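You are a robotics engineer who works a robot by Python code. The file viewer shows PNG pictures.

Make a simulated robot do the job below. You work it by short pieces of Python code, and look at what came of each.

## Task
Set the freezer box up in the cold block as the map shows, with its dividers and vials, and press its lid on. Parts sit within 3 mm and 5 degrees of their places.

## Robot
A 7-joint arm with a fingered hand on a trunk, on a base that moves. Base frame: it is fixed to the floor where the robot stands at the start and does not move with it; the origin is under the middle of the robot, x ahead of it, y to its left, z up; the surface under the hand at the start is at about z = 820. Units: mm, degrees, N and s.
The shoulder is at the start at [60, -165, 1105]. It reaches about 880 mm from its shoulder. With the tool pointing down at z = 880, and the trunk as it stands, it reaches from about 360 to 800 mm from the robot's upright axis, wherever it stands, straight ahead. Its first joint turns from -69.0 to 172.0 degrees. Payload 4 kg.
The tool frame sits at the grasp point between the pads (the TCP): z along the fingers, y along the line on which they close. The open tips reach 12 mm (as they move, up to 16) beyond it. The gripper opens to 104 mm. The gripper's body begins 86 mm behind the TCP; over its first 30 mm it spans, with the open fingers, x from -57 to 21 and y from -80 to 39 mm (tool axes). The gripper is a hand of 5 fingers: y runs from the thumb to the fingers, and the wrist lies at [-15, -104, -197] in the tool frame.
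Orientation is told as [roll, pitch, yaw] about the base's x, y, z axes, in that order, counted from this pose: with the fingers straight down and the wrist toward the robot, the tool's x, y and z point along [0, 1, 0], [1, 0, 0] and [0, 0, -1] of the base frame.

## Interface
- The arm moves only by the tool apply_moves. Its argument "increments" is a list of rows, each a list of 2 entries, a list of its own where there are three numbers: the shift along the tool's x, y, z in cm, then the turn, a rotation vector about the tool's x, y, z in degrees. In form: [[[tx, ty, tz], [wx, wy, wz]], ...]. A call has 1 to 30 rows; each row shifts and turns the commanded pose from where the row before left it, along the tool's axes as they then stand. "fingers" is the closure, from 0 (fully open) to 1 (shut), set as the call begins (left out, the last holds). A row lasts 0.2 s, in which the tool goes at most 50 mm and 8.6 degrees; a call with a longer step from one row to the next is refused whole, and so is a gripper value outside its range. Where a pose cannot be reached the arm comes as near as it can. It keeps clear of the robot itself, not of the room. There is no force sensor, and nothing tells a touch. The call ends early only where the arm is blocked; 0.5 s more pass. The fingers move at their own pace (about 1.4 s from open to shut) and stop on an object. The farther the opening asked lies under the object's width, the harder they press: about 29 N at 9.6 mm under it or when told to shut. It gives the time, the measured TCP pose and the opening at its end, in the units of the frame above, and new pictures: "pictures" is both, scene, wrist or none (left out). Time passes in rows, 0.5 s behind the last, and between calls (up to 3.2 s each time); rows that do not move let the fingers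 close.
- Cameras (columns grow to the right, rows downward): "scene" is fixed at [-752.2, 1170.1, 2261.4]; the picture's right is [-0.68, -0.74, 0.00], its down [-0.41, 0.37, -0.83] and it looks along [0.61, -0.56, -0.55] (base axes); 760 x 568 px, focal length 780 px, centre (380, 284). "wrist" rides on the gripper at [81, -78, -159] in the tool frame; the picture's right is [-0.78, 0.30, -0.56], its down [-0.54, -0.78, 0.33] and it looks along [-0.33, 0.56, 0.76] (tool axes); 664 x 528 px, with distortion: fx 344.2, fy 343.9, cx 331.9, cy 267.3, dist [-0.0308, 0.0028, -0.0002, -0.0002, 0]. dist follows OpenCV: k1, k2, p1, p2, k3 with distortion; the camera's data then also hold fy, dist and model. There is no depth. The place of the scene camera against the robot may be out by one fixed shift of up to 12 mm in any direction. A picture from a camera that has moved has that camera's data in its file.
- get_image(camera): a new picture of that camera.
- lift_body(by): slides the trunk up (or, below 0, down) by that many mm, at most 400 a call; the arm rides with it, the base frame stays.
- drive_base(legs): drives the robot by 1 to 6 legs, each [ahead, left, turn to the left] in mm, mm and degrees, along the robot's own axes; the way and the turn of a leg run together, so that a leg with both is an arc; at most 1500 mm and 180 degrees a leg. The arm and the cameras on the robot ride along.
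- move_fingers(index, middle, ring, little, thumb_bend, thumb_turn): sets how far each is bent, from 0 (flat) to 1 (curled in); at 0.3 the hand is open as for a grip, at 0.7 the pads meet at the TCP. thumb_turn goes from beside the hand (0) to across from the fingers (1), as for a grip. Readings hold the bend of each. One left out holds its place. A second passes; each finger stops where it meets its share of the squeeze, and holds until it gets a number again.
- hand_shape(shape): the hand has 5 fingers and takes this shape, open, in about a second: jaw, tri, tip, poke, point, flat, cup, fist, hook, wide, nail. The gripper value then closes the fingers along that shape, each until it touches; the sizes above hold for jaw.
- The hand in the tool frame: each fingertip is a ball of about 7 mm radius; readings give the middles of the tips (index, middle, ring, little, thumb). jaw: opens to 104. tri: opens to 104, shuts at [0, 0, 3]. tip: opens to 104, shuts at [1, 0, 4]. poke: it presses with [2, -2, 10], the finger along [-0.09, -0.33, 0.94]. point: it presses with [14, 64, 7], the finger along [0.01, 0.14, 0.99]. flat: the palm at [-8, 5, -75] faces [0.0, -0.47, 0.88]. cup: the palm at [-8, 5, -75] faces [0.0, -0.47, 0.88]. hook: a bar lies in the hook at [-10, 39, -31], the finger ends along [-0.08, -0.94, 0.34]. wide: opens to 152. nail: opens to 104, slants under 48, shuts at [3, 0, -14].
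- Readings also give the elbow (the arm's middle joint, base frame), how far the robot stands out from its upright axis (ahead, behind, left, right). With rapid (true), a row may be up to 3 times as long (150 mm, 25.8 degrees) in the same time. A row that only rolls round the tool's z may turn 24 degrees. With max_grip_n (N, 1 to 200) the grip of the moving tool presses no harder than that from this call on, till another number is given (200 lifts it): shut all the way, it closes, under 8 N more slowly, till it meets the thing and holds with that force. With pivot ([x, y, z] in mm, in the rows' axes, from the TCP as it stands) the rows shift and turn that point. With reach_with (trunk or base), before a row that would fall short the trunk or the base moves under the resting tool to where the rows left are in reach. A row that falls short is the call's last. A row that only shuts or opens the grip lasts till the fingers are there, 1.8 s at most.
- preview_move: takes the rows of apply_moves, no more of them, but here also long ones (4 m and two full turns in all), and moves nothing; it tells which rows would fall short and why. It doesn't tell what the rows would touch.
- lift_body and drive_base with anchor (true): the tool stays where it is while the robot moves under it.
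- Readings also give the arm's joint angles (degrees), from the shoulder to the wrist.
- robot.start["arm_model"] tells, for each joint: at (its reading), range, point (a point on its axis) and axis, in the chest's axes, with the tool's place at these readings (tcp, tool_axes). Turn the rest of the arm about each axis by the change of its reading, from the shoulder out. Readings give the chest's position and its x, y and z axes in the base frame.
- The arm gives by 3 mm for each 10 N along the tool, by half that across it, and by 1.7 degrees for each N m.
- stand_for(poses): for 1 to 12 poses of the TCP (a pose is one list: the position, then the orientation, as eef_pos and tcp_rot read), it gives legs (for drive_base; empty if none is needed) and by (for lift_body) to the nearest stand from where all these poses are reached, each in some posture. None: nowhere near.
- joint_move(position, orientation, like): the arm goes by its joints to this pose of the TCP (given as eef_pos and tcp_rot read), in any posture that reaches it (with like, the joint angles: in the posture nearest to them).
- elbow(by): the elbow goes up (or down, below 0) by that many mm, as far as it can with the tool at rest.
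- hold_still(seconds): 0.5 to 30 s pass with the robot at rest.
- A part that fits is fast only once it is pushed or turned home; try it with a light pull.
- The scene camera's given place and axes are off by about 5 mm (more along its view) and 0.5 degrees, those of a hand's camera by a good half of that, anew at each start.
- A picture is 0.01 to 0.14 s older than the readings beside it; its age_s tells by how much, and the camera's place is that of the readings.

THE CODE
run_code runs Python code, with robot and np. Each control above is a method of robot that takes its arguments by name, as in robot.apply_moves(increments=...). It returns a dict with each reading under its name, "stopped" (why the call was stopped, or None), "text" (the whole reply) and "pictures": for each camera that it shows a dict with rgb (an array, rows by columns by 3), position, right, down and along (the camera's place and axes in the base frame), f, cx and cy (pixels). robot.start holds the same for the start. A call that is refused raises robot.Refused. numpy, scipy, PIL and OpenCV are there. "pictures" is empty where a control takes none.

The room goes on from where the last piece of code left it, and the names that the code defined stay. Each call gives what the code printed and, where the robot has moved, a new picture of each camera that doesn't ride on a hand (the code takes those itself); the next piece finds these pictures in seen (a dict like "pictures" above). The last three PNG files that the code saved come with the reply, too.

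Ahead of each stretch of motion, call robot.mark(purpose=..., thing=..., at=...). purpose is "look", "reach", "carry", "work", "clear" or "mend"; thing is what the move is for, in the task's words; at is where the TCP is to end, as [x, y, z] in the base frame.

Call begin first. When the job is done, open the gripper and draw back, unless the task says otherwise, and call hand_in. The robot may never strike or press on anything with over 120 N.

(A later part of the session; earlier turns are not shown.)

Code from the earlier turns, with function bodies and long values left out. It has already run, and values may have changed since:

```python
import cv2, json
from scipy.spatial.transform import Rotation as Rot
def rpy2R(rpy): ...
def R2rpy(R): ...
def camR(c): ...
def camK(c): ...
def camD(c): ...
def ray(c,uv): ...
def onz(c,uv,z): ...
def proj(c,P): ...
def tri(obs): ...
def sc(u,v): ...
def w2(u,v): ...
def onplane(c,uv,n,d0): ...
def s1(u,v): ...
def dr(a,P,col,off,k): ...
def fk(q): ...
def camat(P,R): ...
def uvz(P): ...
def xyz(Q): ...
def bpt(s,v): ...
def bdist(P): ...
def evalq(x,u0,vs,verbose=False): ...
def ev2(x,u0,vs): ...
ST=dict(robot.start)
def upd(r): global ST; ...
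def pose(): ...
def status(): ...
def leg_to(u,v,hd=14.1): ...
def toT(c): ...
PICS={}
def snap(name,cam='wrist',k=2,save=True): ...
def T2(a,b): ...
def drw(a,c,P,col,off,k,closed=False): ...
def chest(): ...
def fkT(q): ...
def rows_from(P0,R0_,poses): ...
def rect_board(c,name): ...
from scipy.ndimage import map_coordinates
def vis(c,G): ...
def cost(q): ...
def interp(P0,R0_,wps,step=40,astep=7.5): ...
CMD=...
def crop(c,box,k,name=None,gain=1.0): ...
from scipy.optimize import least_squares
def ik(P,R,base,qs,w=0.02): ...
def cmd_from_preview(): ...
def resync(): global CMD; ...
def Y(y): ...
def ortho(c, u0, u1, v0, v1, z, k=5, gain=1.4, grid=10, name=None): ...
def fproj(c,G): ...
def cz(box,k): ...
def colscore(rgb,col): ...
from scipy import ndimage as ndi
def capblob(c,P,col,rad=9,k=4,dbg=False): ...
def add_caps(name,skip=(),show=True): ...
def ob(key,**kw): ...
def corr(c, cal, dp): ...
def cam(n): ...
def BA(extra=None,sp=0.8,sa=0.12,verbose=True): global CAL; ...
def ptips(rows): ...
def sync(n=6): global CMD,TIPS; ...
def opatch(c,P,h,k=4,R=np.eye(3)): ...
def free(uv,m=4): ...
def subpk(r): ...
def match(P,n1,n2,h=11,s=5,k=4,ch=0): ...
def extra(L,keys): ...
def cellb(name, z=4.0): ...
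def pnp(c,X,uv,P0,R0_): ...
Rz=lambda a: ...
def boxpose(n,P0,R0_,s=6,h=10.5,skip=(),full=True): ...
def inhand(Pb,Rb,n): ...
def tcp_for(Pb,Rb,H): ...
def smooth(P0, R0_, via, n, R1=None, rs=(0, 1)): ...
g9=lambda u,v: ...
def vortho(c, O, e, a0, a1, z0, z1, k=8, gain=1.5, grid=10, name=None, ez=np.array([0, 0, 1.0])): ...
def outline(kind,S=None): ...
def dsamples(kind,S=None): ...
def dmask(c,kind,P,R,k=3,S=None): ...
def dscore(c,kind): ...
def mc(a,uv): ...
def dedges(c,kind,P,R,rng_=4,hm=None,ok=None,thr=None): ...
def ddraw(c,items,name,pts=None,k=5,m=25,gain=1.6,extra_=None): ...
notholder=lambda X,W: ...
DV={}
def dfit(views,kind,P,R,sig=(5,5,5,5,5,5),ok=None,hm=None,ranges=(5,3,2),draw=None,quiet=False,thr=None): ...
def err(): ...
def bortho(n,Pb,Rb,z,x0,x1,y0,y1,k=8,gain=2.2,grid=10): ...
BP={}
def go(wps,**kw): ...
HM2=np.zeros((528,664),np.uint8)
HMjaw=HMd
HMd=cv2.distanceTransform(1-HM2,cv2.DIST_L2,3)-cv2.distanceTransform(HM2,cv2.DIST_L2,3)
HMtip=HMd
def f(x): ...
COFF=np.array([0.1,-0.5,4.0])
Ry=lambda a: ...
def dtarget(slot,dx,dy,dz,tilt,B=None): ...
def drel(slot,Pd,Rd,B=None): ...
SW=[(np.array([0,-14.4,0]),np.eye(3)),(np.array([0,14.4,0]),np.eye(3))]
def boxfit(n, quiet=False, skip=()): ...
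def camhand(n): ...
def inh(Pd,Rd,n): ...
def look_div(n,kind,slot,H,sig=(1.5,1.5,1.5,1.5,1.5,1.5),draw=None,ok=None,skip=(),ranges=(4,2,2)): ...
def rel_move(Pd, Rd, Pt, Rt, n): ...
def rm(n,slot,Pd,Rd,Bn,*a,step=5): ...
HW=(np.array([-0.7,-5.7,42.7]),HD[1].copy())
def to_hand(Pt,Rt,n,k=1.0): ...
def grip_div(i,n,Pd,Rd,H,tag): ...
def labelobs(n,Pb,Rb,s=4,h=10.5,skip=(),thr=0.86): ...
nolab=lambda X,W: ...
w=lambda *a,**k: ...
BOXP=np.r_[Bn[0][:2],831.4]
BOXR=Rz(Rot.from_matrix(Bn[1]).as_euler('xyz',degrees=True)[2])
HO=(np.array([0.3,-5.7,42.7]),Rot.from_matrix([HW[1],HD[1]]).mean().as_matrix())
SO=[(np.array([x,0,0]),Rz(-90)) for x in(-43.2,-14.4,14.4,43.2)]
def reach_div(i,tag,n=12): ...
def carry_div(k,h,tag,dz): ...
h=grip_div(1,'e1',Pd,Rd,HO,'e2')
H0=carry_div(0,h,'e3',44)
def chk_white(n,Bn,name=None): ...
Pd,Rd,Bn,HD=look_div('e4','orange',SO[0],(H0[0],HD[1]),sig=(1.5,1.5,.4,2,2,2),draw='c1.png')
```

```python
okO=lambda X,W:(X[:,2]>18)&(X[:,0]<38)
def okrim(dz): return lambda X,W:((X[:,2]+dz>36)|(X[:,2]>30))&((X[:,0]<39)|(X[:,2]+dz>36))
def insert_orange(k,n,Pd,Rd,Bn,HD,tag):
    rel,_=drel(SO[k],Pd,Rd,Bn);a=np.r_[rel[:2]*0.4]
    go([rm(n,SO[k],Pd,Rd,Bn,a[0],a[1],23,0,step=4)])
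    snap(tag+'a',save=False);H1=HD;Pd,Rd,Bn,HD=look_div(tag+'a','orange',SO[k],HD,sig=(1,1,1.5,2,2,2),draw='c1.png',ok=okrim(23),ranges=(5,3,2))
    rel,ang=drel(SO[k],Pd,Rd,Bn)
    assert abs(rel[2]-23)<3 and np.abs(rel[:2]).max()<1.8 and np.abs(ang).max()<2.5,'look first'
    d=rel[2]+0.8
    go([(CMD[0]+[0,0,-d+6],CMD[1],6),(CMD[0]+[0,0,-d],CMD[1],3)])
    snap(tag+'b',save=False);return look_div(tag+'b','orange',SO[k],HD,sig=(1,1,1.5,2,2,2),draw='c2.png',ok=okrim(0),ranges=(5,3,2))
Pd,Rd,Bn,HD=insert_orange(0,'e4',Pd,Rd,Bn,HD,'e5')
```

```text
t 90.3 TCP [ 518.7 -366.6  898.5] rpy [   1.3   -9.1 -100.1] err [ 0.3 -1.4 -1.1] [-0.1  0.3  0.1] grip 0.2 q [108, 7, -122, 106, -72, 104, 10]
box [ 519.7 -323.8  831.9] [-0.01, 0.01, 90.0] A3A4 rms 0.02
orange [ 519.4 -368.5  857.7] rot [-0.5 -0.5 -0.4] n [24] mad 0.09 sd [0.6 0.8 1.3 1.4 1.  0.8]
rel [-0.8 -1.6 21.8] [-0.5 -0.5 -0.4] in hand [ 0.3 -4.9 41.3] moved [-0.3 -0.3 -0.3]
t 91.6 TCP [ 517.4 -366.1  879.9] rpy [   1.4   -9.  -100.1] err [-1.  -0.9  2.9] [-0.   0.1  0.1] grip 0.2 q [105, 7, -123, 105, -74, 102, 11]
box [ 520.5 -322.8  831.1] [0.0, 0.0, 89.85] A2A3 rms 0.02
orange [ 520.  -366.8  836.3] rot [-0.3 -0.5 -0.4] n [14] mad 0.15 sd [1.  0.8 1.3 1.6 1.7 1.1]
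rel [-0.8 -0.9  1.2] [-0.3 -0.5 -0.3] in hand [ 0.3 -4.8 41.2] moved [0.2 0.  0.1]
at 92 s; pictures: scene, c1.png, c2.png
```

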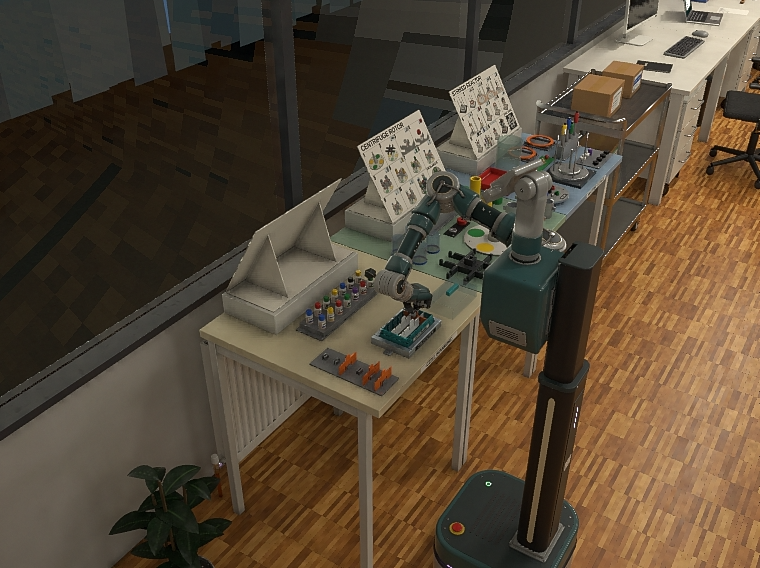

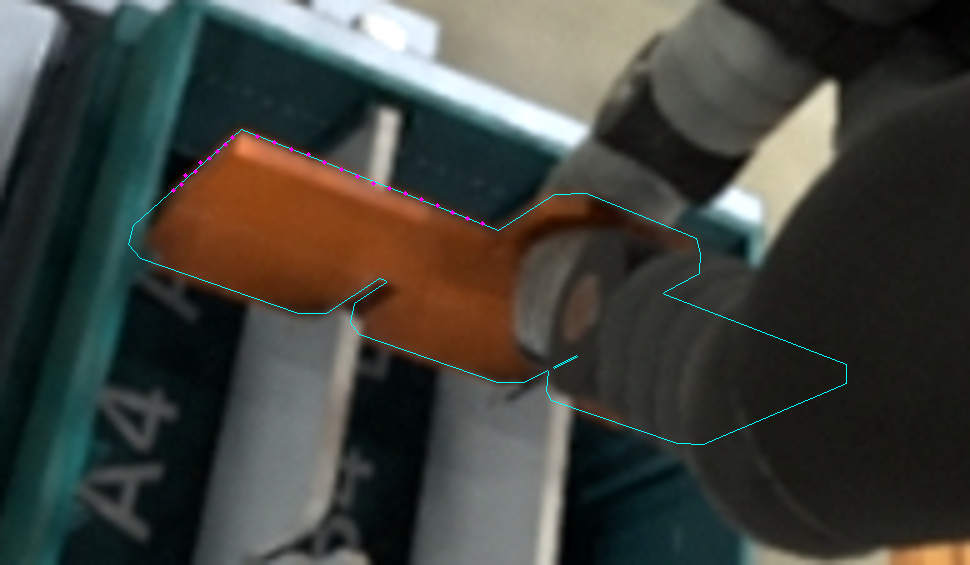

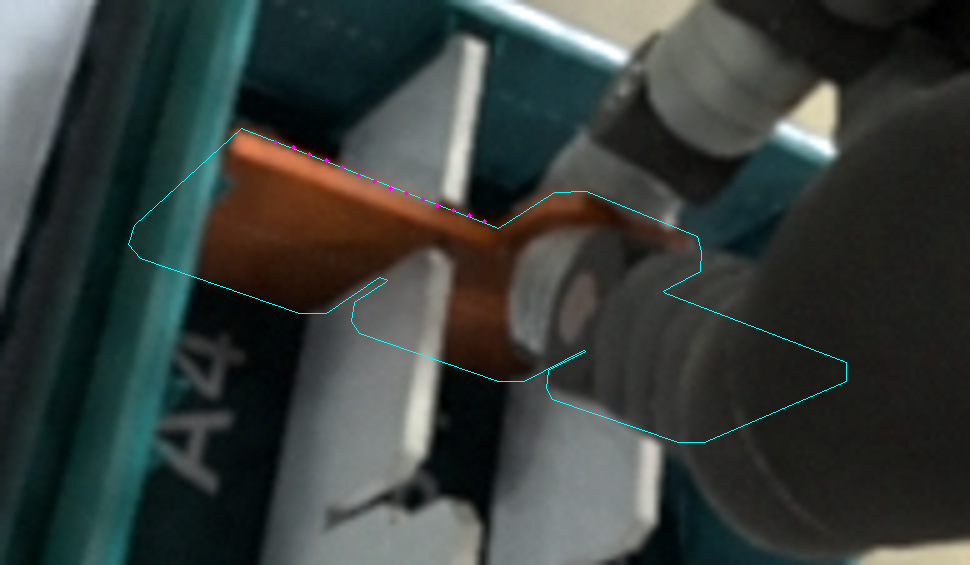

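```python
def release_div(k,tag):
    global BOXP,BOXR
    robot.mark(purpose='clear',thing='orange divider',at=xyz(CMD[0]+[0,0,30]).tolist())
    go([(CMD[0]+[0,0,30],CMD[1],15)],fingers=0.88,pre=2)
    snap(tag,save=False);Bn=boxfit(tag)
    BOXP=np.r_[(Bn[0][:2]+BOXP[:2])/2,831.4]
    Pd,Rd=dfit([cam(tag)],'orange',*dtarget(SO[k],0,0,0,0,Bn),sig=(.5,.5,3,1,2,1),ok=okrim(0));print('rel',*drel(SO[k],Pd,Rd,Bn))
    ddraw(cam(tag),[('orange',)+dtarget(SO[j],0,0,0,0,Bn) for j in range(k+1)]+[('white',)+dtarget(s_,0,0,0,0,Bn) for s_ in SW],'c1.png',k=5)
    return drel(SO[k],Pd,Rd,Bn)
release_div(0,'e6')
```

```text
t 93.7 TCP [ 518.5 -364.8  907.4] rpy [   1.3   -9.  -100.1] err [0.2 0.3 0.4] [-0.   0.2  0.1] grip 13.0 q [108, 8, -121, 106, -72, 104, 10]
box [ 520.2 -323.5  831.5] [-0.0, -0.0, 89.94] A3 rms 0.0
orange [ 520.9 -366.9  836.2] rot [ 0.3  0.6 -0.9] n [22] mad 0.12 sd [0.5 0.4 1.3 0.8 1.  0.5]
rel [ 0.2 -0.2  0.7] [ 0.3  0.6 -0.8]
at 94 s; pictures: scene, c1.png
```

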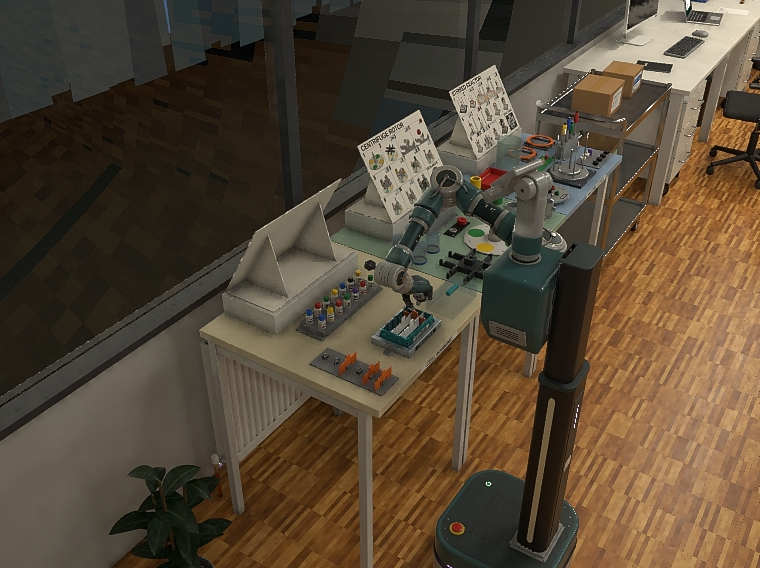

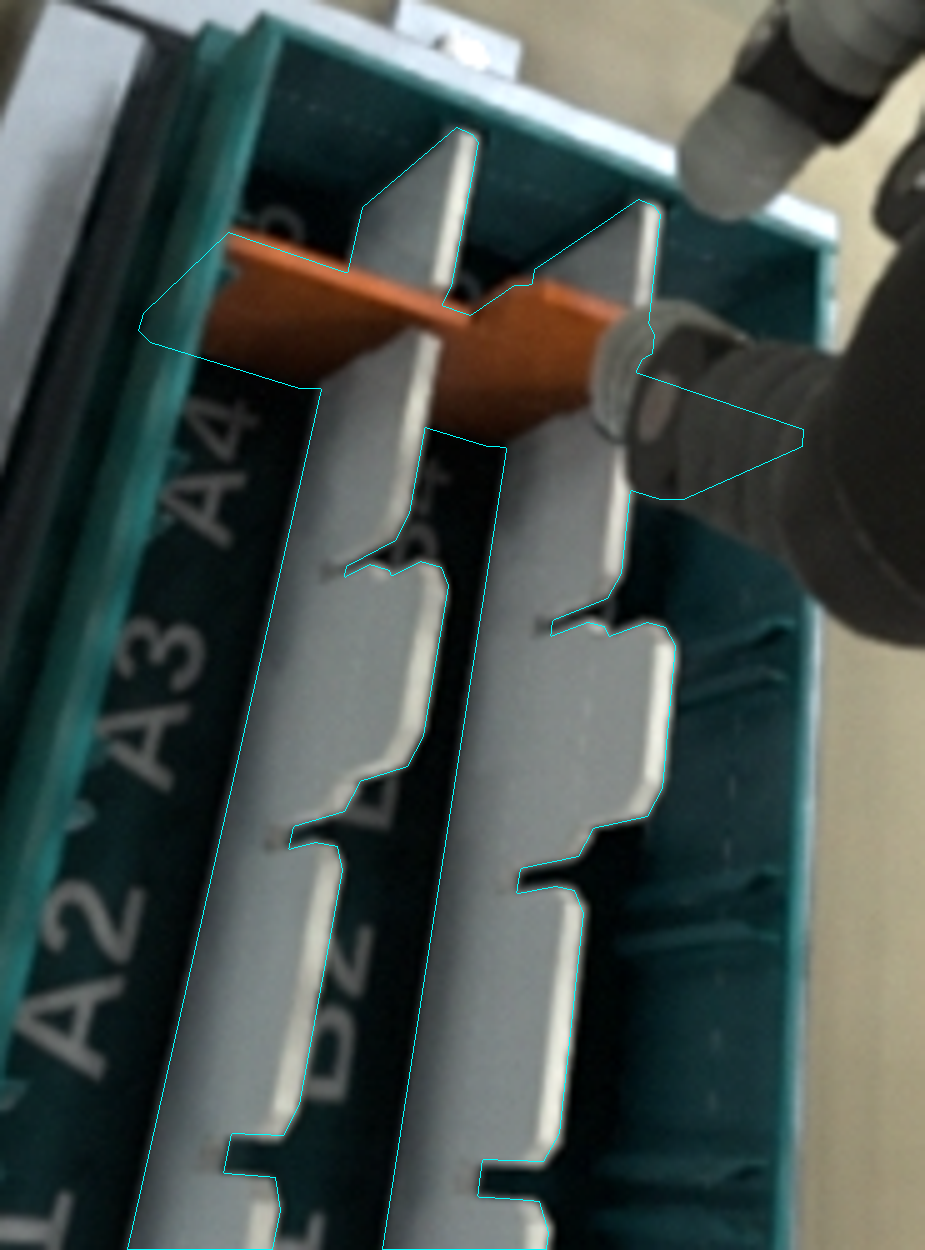

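```python
RIM=dict(xi=(71.1,-71.0),yi=(41.5,-42.6),z=38.,top=1.4)
def rimedges(c,Pb,Rb,rg=3):
    # occluding edges of the rim: inner edge of walls seen from outside, outer edge of walls seen from inside
    cb=Rb.T@(c['position']-Pb);out=[];z=RIM['z'];a=c['rgb'].astype(np.float32)
    for ax,j in[(0,0),(0,1),(1,0),(1,1)]:
        w=RIM['xi' if ax==0 else 'yi'][j];sg=1 if j==0 else -1;inner=(cb[ax]-w)*sg>-3
        s=np.arange(-36,36.1,2.) if ax==0 else np.arange(-66,66.1,2.)
        s=s[np.min(np.abs(np.abs(s)[:,None]-[14.4,43.2]),1)>4.5] if inner else s
        X=np.zeros((len(s),3));X[:,ax]=w if inner else w+sg*RIM['top'];X[:,1-ax]=s;X[:,2]=z
        d=np.zeros(3);d[ax]=-sg if inner else sg;e=np.zeros(3);e[1-ax]=1
        uv=fproj(c,X@Rb.T+Pb);t=fproj(c,(X+e)@Rb.T+Pb)-uv;t/=np.linalg.norm(t,axis=1)[:,None];n=np.c_[t[:,1],-t[:,0]]
        n*=np.sign(((fproj(c,(X+d)@Rb.T+Pb)-uv)*n).sum(1))[:,None]
        good=(uv.min(1)>5)&(uv[:,0]<658)&(uv[:,1]<522)&(mc(HMd,uv)>5)
        sc_=(a[...,1]+a[...,2])/2-a[...,0] if inner else -a[...,0]
        ss=np.arange(-rg,rg+.01,.25)
        pr=sum(map_coordinates(sc_,(uv[:,None]+ss[None,:,None]*n[:,None]+t[:,None]*o_).transpose(2,0,1)[::-1],order=1,mode='nearest') for o_ in(-1.5,-.5,.5,1.5))/4
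        g=-ndi.gaussian_filter1d(pr,2.5,axis=1,order=1,mode='nearest')*4;i=g[:,1:-1].argmax(1)+1;r=np.arange(len(i))
        A_,B_,C_=g[r,i-1],g[r,i],g[r,i+1];dd=ss[i]+.25*np.clip(.5*(A_-C_)/np.minimum(A_-2*B_+C_,-1e-6),-1,1)
        good&=(B_>(3 if inner else 8))&(np.abs(dd)<rg-.4)
        scale=np.abs(((fproj(c,(X+d)@Rb.T+Pb)-uv)*n).sum(1))
        out.append((('x' if ax==0 else 'y')+('+' if j==0 else '-')+('in' if inner else 'out'),X[good],(uv+n*dd[:,None])[good],n[good],(dd/scale)[good]))
    return out
keep=HMd
for n,Bq in [('b2',BP['b2']),('b5',BP['b5']),('b10',BP['b10'])]+[(n,None) for n in('d6','d7','d8','d10','d14','d19','e3','e5b','e6')]:
    HMd=HMjaw if n[0]=='b' else HMtip
    if Bq is None: Bq=boxfit(n,quiet=True)
    print(n,[(o[0],len(o[4]),round(np.median(o[4]),2)) for o in rimedges(cam(n),*Bq) if len(o[4])>4])
HMd=keep
```

```text
b2 [('x+in', 27, np.float64(0.26)), ('y+in', 28, np.float64(-0.11)), ('y-out', 59, np.float64(0.44))]
b5 [('x+in', 27, np.float64(0.22)), ('x-out', 14, np.float64(-0.05)), ('y+in', 28, np.float64(0.02)), ('y-out', 23, np.float64(-0.18))]
b10 [('x+in', 27, np.float64(0.06)), ('y+in', 34, np.float64(-0.11)), ('y-out', 55, np.float64(0.57))]
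d6 [('x+in', 27, np.float64(0.19)), ('x-out', 15, np.float64(-0.11)), ('y+in', 49, np.float64(-0.16)), ('y-out', 40, np.float64(0.65))]
d7 [('x+in', 27, np.float64(0.0)), ('x-out', 14, np.float64(-0.32)), ('y+in', 49, np.float64(-0.21)), ('y-out', 39, np.float64(0.7))]
d8 [('x+in', 27, np.float64(0.06)), ('x-out', 14, np.float64(-0.2)), ('y+in', 49, np.float64(-0.22)), ('y-out', 38, np.float64(0.77))]
d10 [('x+in', 27, np.float64(0.08)), ('x-out', 15, np.float64(-0.31)), ('y+in', 49, np.float64(-0.19)), ('y-out', 38, np.float64(0.85))]
d14 [('x+in', 27, np.float64(0.09)), ('y+in', 49, np.float64(-0.26)), ('y-out', 50, np.float64(0.41))]
d19 [('x+in', 27, np.float64(0.18)), ('y+in', 49, np.float64(-0.1)), ('y-out', 44, np.float64(-0.1))]
e3 [('x-out', 25, np.float64(0.69)), ('y+out', 40, np.float64(0.31)), ('y-in', 40, np.float64(-0.12))]
e5b [('x-out', 19, np.float64(0.37)), ('y+out', 27, np.float64(0.03)), ('y-in', 39, np.float64(-0.08))]
e6 [('x-out', 23, np.float64(0.73)), ('y+out', 33, np.float64(0.19)), ('y-in', 41, np.float64(-0.03))]
at 94 s; pictures: none, as the robot has not moved
```

```python
RIM.update(top=1.75,xi=(71.0,-71.0),yi=(41.65,-42.7))
def boxfit(n,quiet=False,skip=(),lab=True):
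    Pb,Rb=BOXP,BOXR;c=cam(n);x=np.zeros(6);rob=lambda r:np.sign(r)*1.5*np.sqrt(np.log1p((r/1.5)**2))
    pz=lambda x:(BOXP+x[:3],Rot.from_rotvec(np.radians(x[3:])).as_matrix()@BOXR)
    for it,rg in enumerate((5,3,2)):
        X,UV,nm=labelobs(n,Pb,Rb,skip=skip) if lab and it!=1 else (None,None,[])
        E=[e for e in rimedges(c,Pb,Rb,rg) if len(e[1])>4]
        def f(x):
            P,R=pz(x);r=[x/[2,2,1.0,.15,.15,.5]]
            if nm: r.append(rob((fproj(c,X@R.T+P)-UV).ravel()/(0.2 if it else 0.5)))
            for name,Xe,ue,ne,_ in E: r.append(rob(((fproj(c,Xe@R.T+P)-ue)*ne).sum(1)/(0.4 if it else 1.2))*np.sqrt((6 if name.endswith('in') else 1.5)/len(Xe)))
            return np.concatenate(r)
        o=least_squares(f,x);x=o.x;Pb,Rb=pz(x)
    if not quiet: print('box',Pb,np.round(Rot.from_matrix(Rb).as_euler('xyz',degrees=True),2).tolist(),''.join(nm),[(e[0],len(e[1]),float(np.round(np.median(e[4]),1))) for e in E],'cost',round(o.cost,1))
    return Pb,Rb
for n in('d19','e3','e6'): boxfit(n);boxfit(n,lab=False)
HO=(np.array([0.3,-5.2,42.7]),Rot.from_matrix([HO[1],HD[1]]).mean().as_matrix())
Pd,Rd=reach_div(2,'f1',14)
h=grip_div(2,'f1',Pd,Rd,HO,'f2')
H0=carry_div(1,h,'f3',52)
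Pd,Rd,Bn,HD=look_div('f3','orange',SO[1],H0,sig=(1.5,1.5,.4,2,2,3),draw='c1.png',ranges=(7,4,2,2))
```

```text
box [ 520.4 -322.2  830.5] [-0.02, -0.02, 90.08] C1C2C3 [('x+in', 27, 0.0), ('y+in', 49, 0.0), ('y-out', 44, -0.3)] cost 2.7
box [ 520.4 -322.2  830.5] [0.03, 0.01, 90.14]  [('x+in', 27, 0.0), ('y+in', 49, 0.0), ('y-out', 44, -0.3)] cost 2.1
box [ 520.7 -322.2  832.1] [0.0, 0.02, 90.06] A2A4 [('x-out', 25, -0.0), ('y+out', 39, 0.0), ('y-in', 40, 0.0)] cost 2.7
box [ 520.6 -322.8  831.6] [0.01, -0.0, 89.97]  [('x-out', 25, -0.0), ('y+out', 39, 0.0), ('y-in', 40, 0.0)] cost 1.1
box [ 520.2 -323.6  831.5] [-0.05, 0.02, 90.03] A3 [('x-out', 23, -0.0), ('y+out', 33, -0.1), ('y-in', 41, 0.0)] cost 2.8
box [ 520.1 -324.2  831. ] [-0.02, -0.0, 90.02]  [('x-out', 23, -0.0), ('y+out', 33, -0.1), ('y-in', 41, 0.0)] cost 1.9
t 97.0 TCP [576.  -88.7 889.4] rpy [  1.5  -8.4 -11.1] err [1.5 3.1 1.6] [ 0.2  0.1 -0.1] grip 16.4 q [83, -10, -98, 94, -139, 103, -66]
orange [576.7 -89.9 824.7] rot [-0.1  0.1 90.4] n [44] mad 0.09 sd [0.3 0.2 0.5 0.3 0.2 0.4]
t 97.9 TCP [574.6 -93.1 868.1] rpy [  1.1  -8.4 -10.5] err [0.7 0.5 0.1] [0.  0.3 0. ] grip 16.4 q [78, -10, -98, 94, -144, 103, -67]
orange [576.7 -92.  824.4] rot [-0.1  0.1 90.2] n [43] mad 0.09 sd [0.4 0.3 0.8 0.3 0.2 0.4]
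in hand [ 1.9 -4.4 42.8] wanted [ 0.3 -5.2 42.7]
t 99.8 TCP [574.4 -93.6 868.1] rpy [  1.1  -8.5 -10.5] err [0.5 0.  0.1] [-0.   0.2  0. ] grip 0.0 q [78, -10, -98, 94, -144, 104, -67]
[[1.9, 4.0, 4.0], [-1.7, -5.7, 2.0]]
t 104.2 TCP [ 519.1 -336.   930.9] rpy [   1.1   -8.6 -101. ] err [ 0.8 -1.4  0.6] [ 0.   0.2 -0. ] grip 0.0 q [112, 4, -119, 103, -66, 105, 9]
box [ 519.5 -323.1  832.6] [0.02, 0.05, 90.03] A1A2 [('x+in', 27, -0.0), ('x-out', 33, 0.2), ('y+out', 38, -0.1), ('y-in', 49, 0.0)] cost 2.9
orange [ 520.2 -336.4  889.1] rot [-0.   1.7  5. ] n [51] mad 0.15 sd [0.4 0.2 0.4 0.3 0.7 0.4]
rel [ 0.2  0.9 52.5] [0.  1.6 5. ] in hand [ 0.4 -5.4 42.6] moved [-0.1  1.4  5. ]
at 104 s; pictures: scene, c2.png, f3.png, c1.png
```

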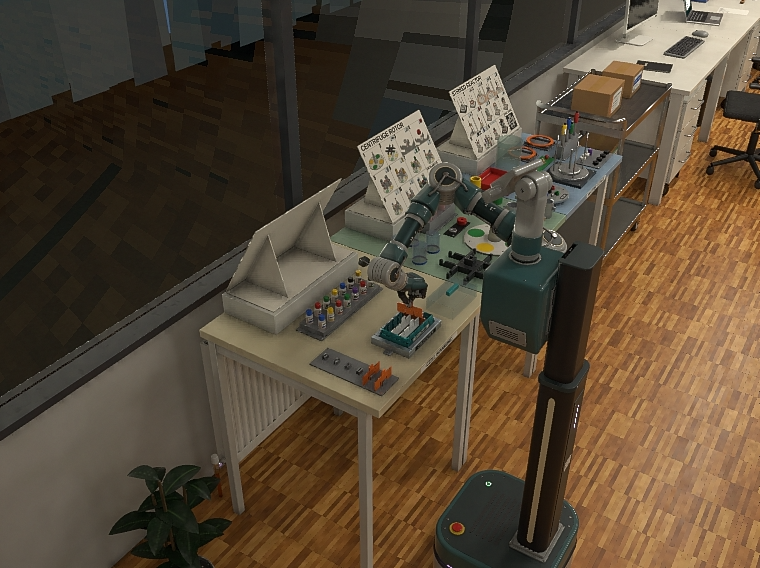

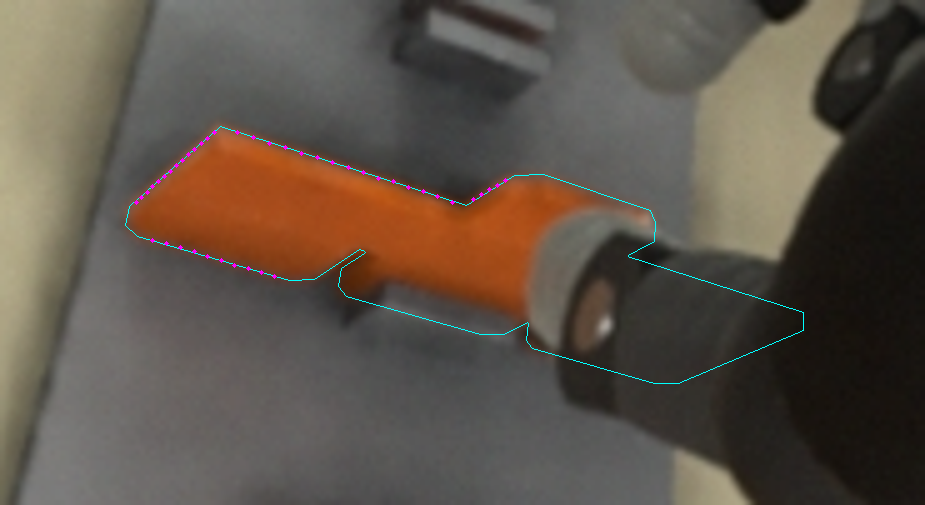

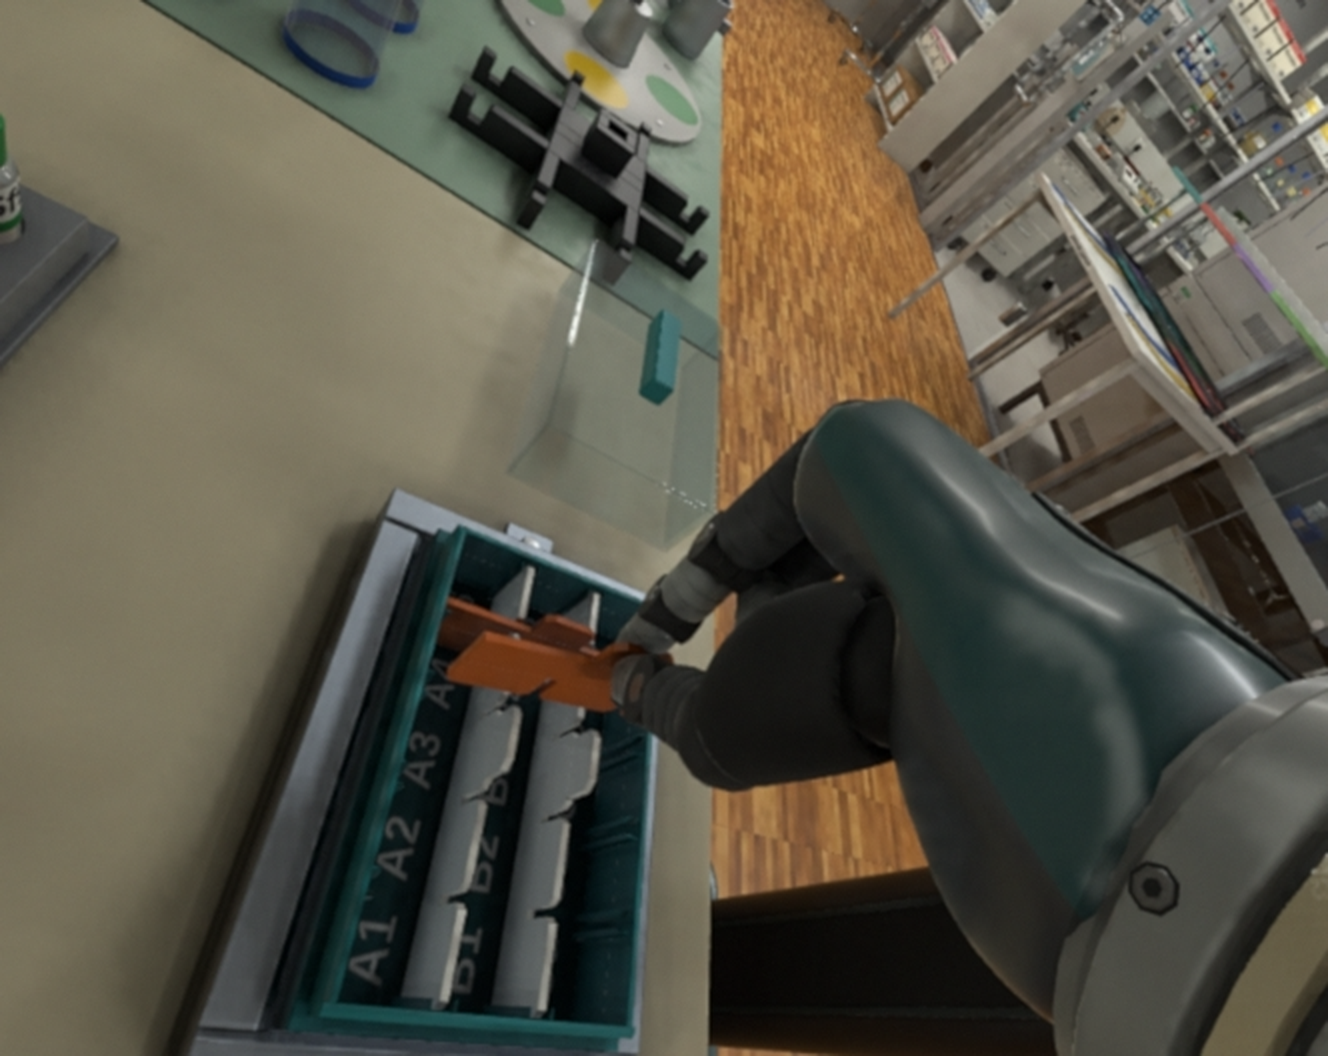

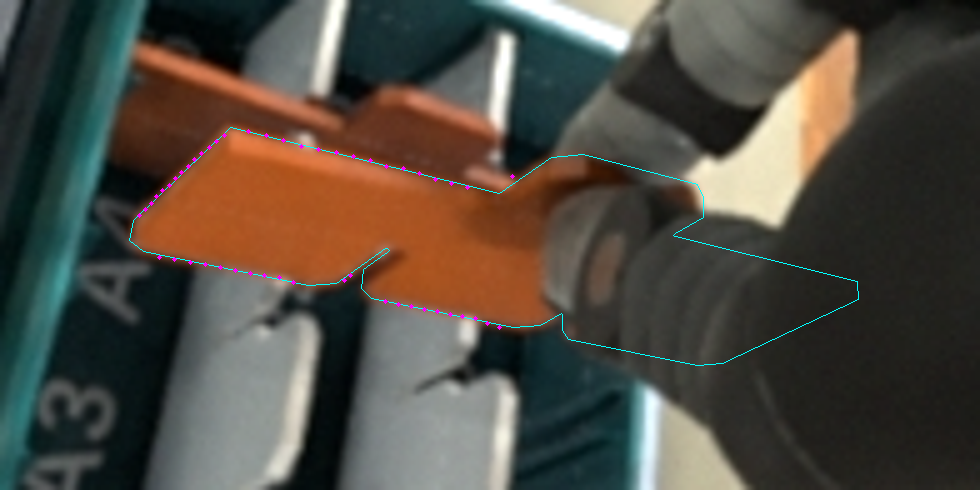

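```python
def to_rim(k,n,Pd,Rd,Bn,HD,H0,tag):
    z0=drel(SO[k],Pd,Rd,Bn)[0][2]
    go([rm(n,SO[k],Pd,Rd,Bn,0,0,z0-4,0),rm(n,SO[k],Pd,Rd,Bn,0,0,36.5,0,step=5)])
    snap(tag,save=False);return look_div(tag,'orange',SO[k],(np.r_[HD[0][:2],H0[0][2]],HD[1]),sig=(1.5,1.5,.4,2,2,2),draw='c1.png')
Pd,Rd,Bn,HD=to_rim(1,'f3',Pd,Rd,Bn,HD,H0,'f4')
```

```text
t 106.1 TCP [ 516.9 -339.   914.3] rpy [   2.3   -8.2 -106.2] err [-0.2 -3.6  0. ] [ 0.1  0.6 -0.1] grip 0.0 q [110, 4, -120, 102, -65, 103, 14]
box [ 521.7 -321.8  832.1] [-0.06, 0.02, 89.97] A1A3 [('x-out', 36, -0.0), ('y+out', 29, -0.0), ('y-in', 49, -0.0)] cost 2.7
orange [ 518.7 -337.2  872.4] rot [-0.   0.4 -0.1] n [1] mad 0.02 sd [1.5 0.5 0.4 2.  2.  2. ]
rel [-3.5 -1.2 36.3] [-0.   0.4 -0.1] in hand [ 0.4 -5.6 42.7] moved [-0.  -0.  -0.1]
at 106 s; pictures: scene, c1.png
```

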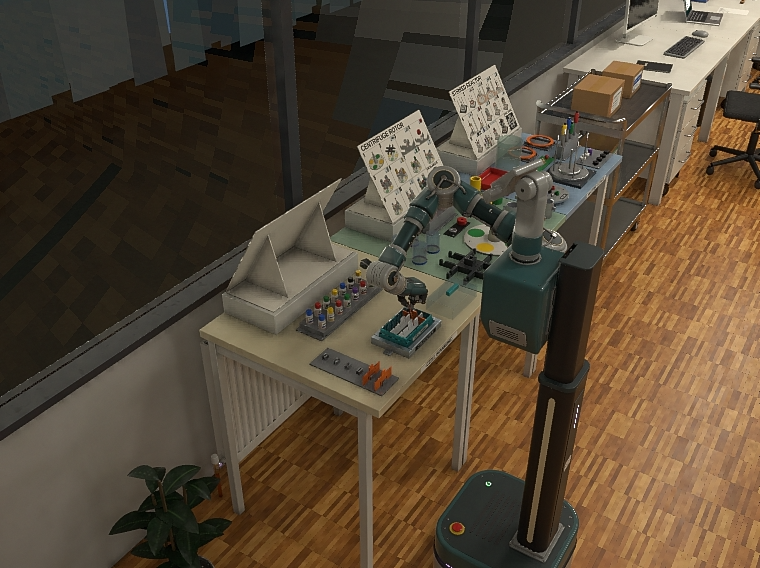

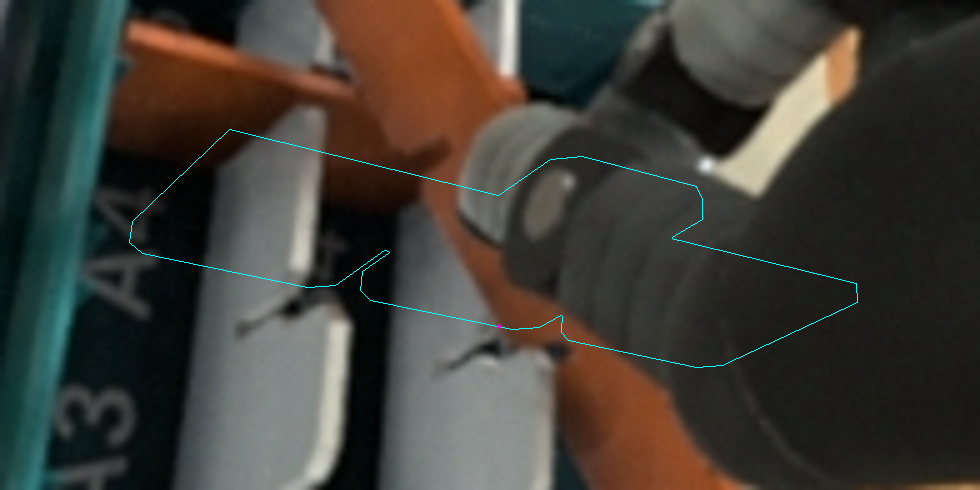

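```python
print(ST['fingertips'],ST['bend'],ST['grip_width'])
crop(PICS['f4'],(170,230,450,470),5,'c1.png',1.6)
crop(seen['scene'],(365,275,450,360),13,'c2.png',1.4);
for n in PICS:
    if n[0] in 'def' and 'tips' in PICS[n]: print(n,PICS[n]['tips'][[0,4]].tolist())
```

```text
[[2.0, 3.2, 3.0], [-8.5, -1.8, -57.9], [-24.6, -4.8, -64.9], [-36.9, -5.4, -70.7], [11.7, -4.4, 1.1]] [0.71, 1.0, 1.0, 1.0, 0.71, 0.97] 0.0
d1 [[1.4, 58.5, 1.7], [-0.1, -59.2, 1.2]]
d2 [[0.5, 17.1, 3.8], [0.2, -18.6, 3.1]]
d3 [[0.5, 17.1, 3.8], [0.2, -18.6, 3.1]]
d4 [[2.2, 2.8, 3.9], [-0.7, -7.8, 2.0]]
d5 [[2.2, 2.8, 3.9], [-1.0, -8.1, 2.4]]
d6 [[2.2, 2.8, 3.9], [-1.0, -8.1, 2.4]]
d7 [[2.2, 2.8, 3.9], [0.7, -8.5, 2.1]]
d8 [[2.2, 2.8, 3.9], [0.7, -8.5, 2.1]]
d9 [[2.2, 2.8, 3.9], [0.7, -8.5, 2.1]]
d10 [[-0.4, 17.1, 4.0], [-0.1, -16.3, 3.1]]
d11 [[-0.4, 17.1, 4.0], [-0.1, -16.3, 3.1]]
d12a [[-0.4, 17.1, 4.0], [-0.1, -16.3, 3.1]]
d13 [[1.9, 2.8, 4.5], [-0.8, -7.1, 1.7]]
d14 [[1.9, 2.8, 4.5], [2.0, -6.9, 1.4]]
d15 [[1.9, 2.8, 4.5], [2.0, -6.9, 1.4]]
d16 [[1.9, 2.8, 4.5], [2.0, -6.9, 1.4]]
d17 [[2.1, 3.6, 4.1], [2.0, -6.9, 1.4]]
d18 [[2.1, 3.6, 4.1], [2.0, -6.9, 1.4]]
d19 [[-0.5, 12.5, 2.9], [0.4, -14.6, 2.9]]
e1 [[1.3, 14.4, 4.3], [0.3, -15.9, 3.2]]
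e2a [[1.3, 14.4, 4.3], [0.3, -15.9, 3.2]]
e3 [[1.6, 5.1, 3.8], [0.6, -6.1, 2.8]]
e4 [[1.6, 5.1, 3.8], [0.6, -6.1, 2.8]]
e5a [[1.6, 5.1, 3.8], [0.6, -6.1, 2.8]]
e5b [[1.6, 5.1, 3.8], [0.6, -6.1, 2.8]]
e6 [[0.3, 14.0, 3.7], [0.3, -13.8, 2.5]]
f1 [[1.5, 14.9, 4.0], [0.0, -15.7, 2.9]]
f2a [[1.5, 14.9, 4.0], [0.0, -15.7, 2.9]]
f3 [[1.9, 4.0, 4.0], [-0.8, -6.3, 1.8]]
f4 [[2.0, 3.2, 3.0], [11.7, -4.4, 1.1]]
at 106 s; pictures: c1.png, c2.png
```

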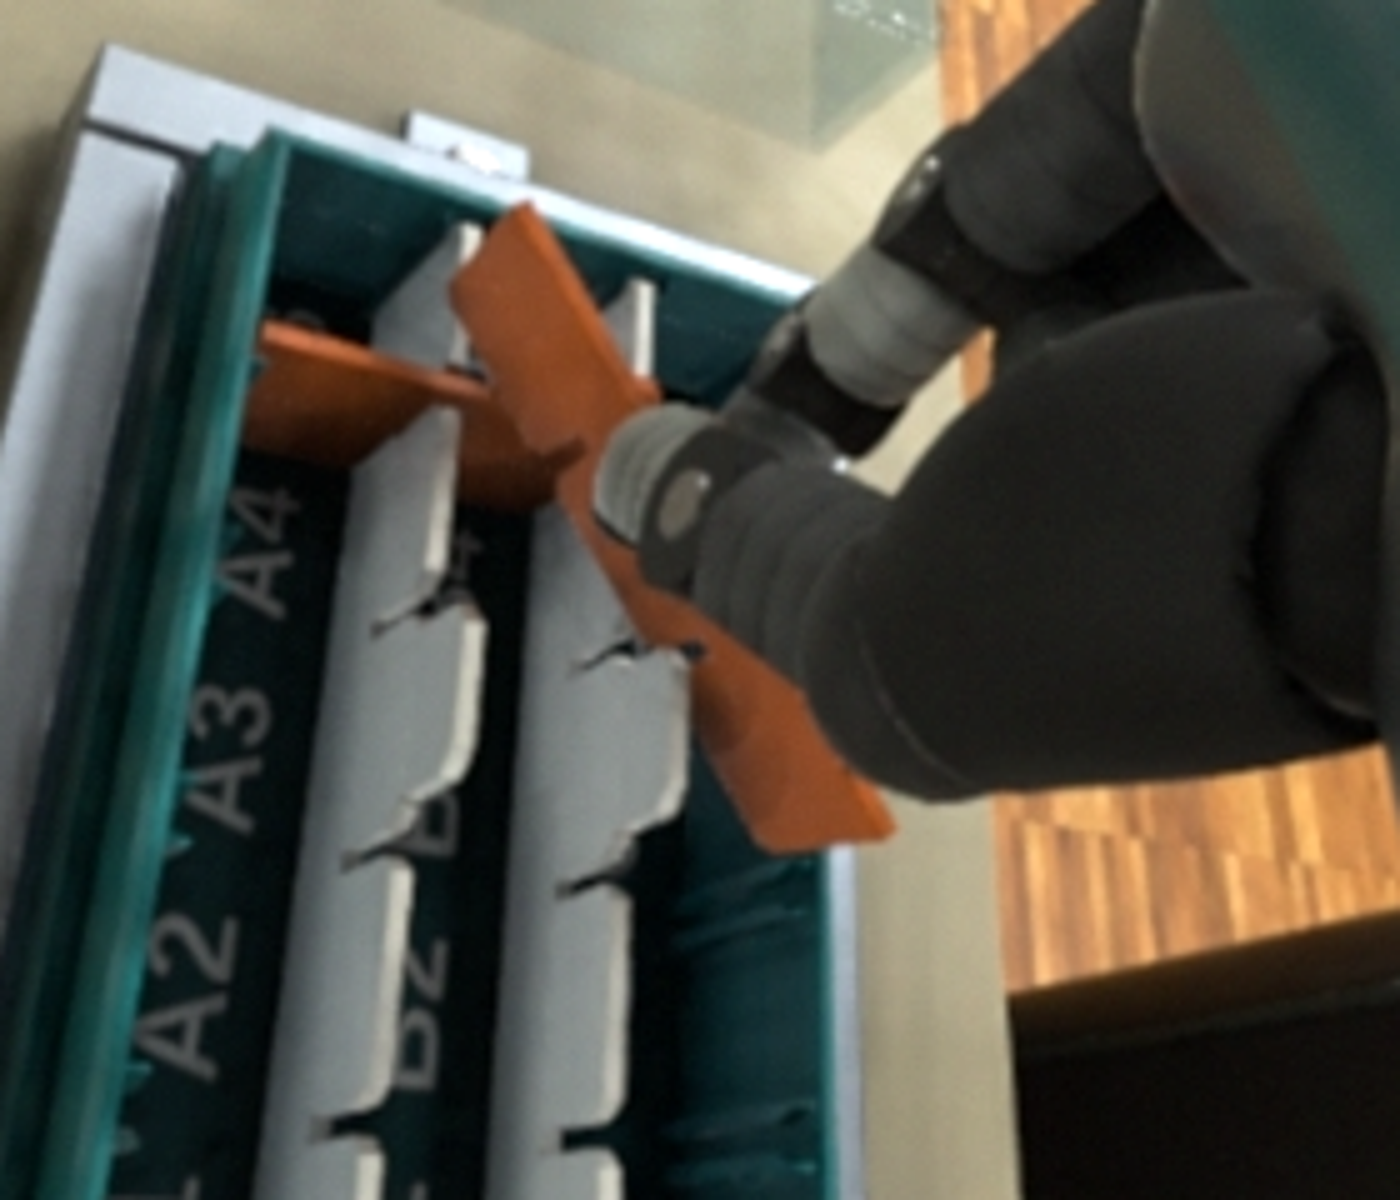

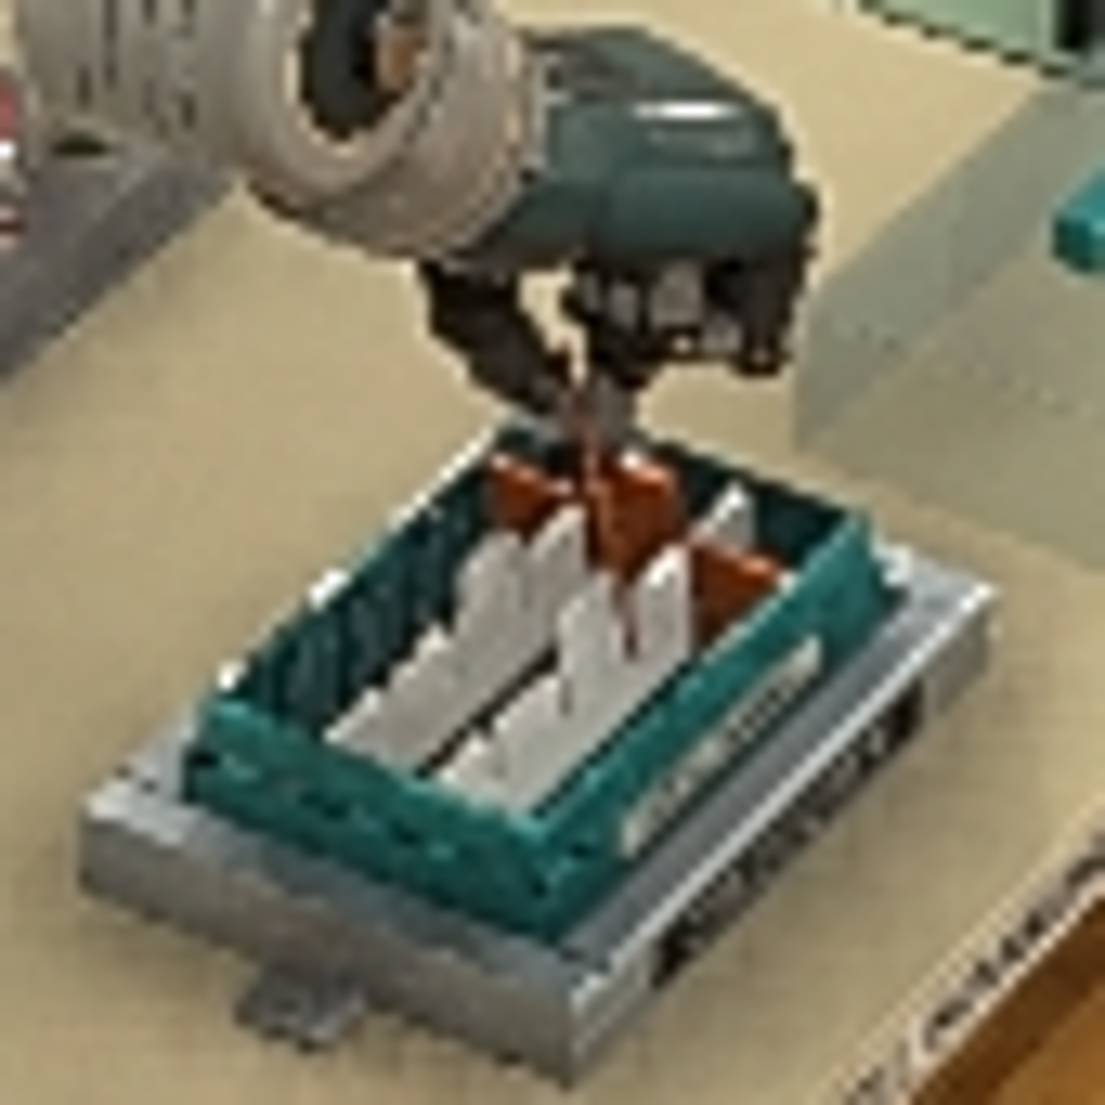

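```python
c=cam('f4');P,R=camhand('f4');ff=cz((170,230),5)
Xp=np.array([[41.9,-1.25,32],[41.9,1.25,2.5],[14.4,1.25,16],[-41.9,1.25,32],[-41.9,1.25,2.5],[-14.4,1.25,16]])
uvp=np.array([ff(527,202),ff(450,290),ff(583,445),ff(895,832),ff(772,853),ff(703,652)])
P0_,R0__=P+R@HD[0],R@HD[1]
def f(x):
    Rr=Rot.from_rotvec(np.radians(x[3:])).as_matrix()@R0__;return (fproj(c,Xp@Rr.T+P0_+x[:3])-uvp).ravel()
o=least_squares(f,np.array([0,0,0,0,0,-50.]));print(o.x,o.fun)
Pd,Rd=P0_+o.x[:3],Rot.from_rotvec(np.radians(o.x[3:])).as_matrix()@R0__
HM3=HM2.copy();cv2.fillPoly(HM3,[np.array([ff(590,470),ff(640,400),ff(720,400),ff(900,300),ff(1000,800),ff(880,790),ff(800,700),ff(690,610),ff(600,540)]).astype(np.int32)],1)
HM3d=cv2.distanceTransform(1-HM3,cv2.DIST_L2,3)-cv2.distanceTransform(HM3,cv2.DIST_L2,3)
Pd,Rd=dfit([c],'orange',Pd,Rd,sig=(3,3,3,4,4,4),draw='c1.png',hm=HM3d);print(drel(SO[1],Pd,Rd,Bn))
HD=inh(Pd,Rd,'f4');print(HD[0]);print('tips in divider frame',(np.array(ST['fingertips'])[[0,4]]-HD[0])@HD[1])
print('bottom edge in box frame',(np.array([[41.9,0,0],[14.4,0,0],[-14.4,0,0],[-41.9,0,0]])@Rd.T+Pd-Bn[0])@Bn[1]-COFF)
```

```text
[ -3.9  -5.9  -0.1 -10.4   3.5 -50.4] [ 0.7 -0.2 -1.3  0.5  0.5 -0.  -1.2  0.5  0.7  0.1  0.6 -0.9]
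orange [ 515.5 -343.1  873.7] rot [-11.9  -0.8 -51.9] n [61] mad 0.16 sd [0.2 0.2 0.4 0.5 0.4 0.4]
(array([-6.7, -7. , 37.7]), array([-12. ,  -0.8, -51.8]))
[-1.   1.  42.2]
tips in divider frame [[-0.2 -4.5 39.2]
 [ 3.   7.  42.7]]
bottom edge in box frame [[-54.3 -19.2  38.2]
 [-32.7  -2.2  37.9]
 [-10.1  15.6  37.5]
 [ 11.6  32.6  37.1]]
at 106 s; pictures: c1.png
```

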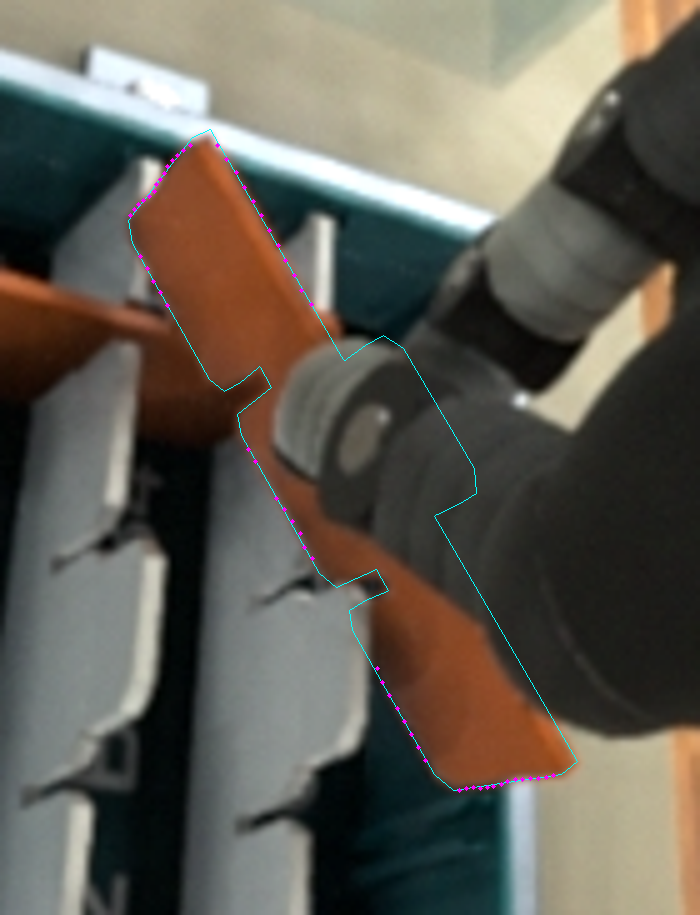

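```python
robot.mark(purpose='mend',thing='orange divider',at=xyz(CMD[0]).tolist())
go([CMD],fingers=1.0,max_grip_n=7,post=2)
print(ST['fingertips'],ST['bend'],ST['grip_width'])
snap('f5',save=False);crop(PICS['f5'],(170,230,450,470),5,'c1.png',1.6);
```

```text
t 107.2 TCP [ 517.4 -336.9  914.5] rpy [   2.3   -8.  -106.2] err [ 0.4 -1.5  0.2] [ 0.3  0.5 -0.1] grip 0.0 q [110, 4, -120, 102, -65, 103, 14]
[[2.2, 2.9, 4.2], [-8.5, -1.8, -57.9], [-24.6, -4.8, -64.9], [-36.9, -5.4, -70.7], [-4.2, -8.2, 1.4]] [0.71, 1.0, 1.0, 1.0, 0.69, 1.0] 0.0
at 107 s; pictures: scene, c1.png
```

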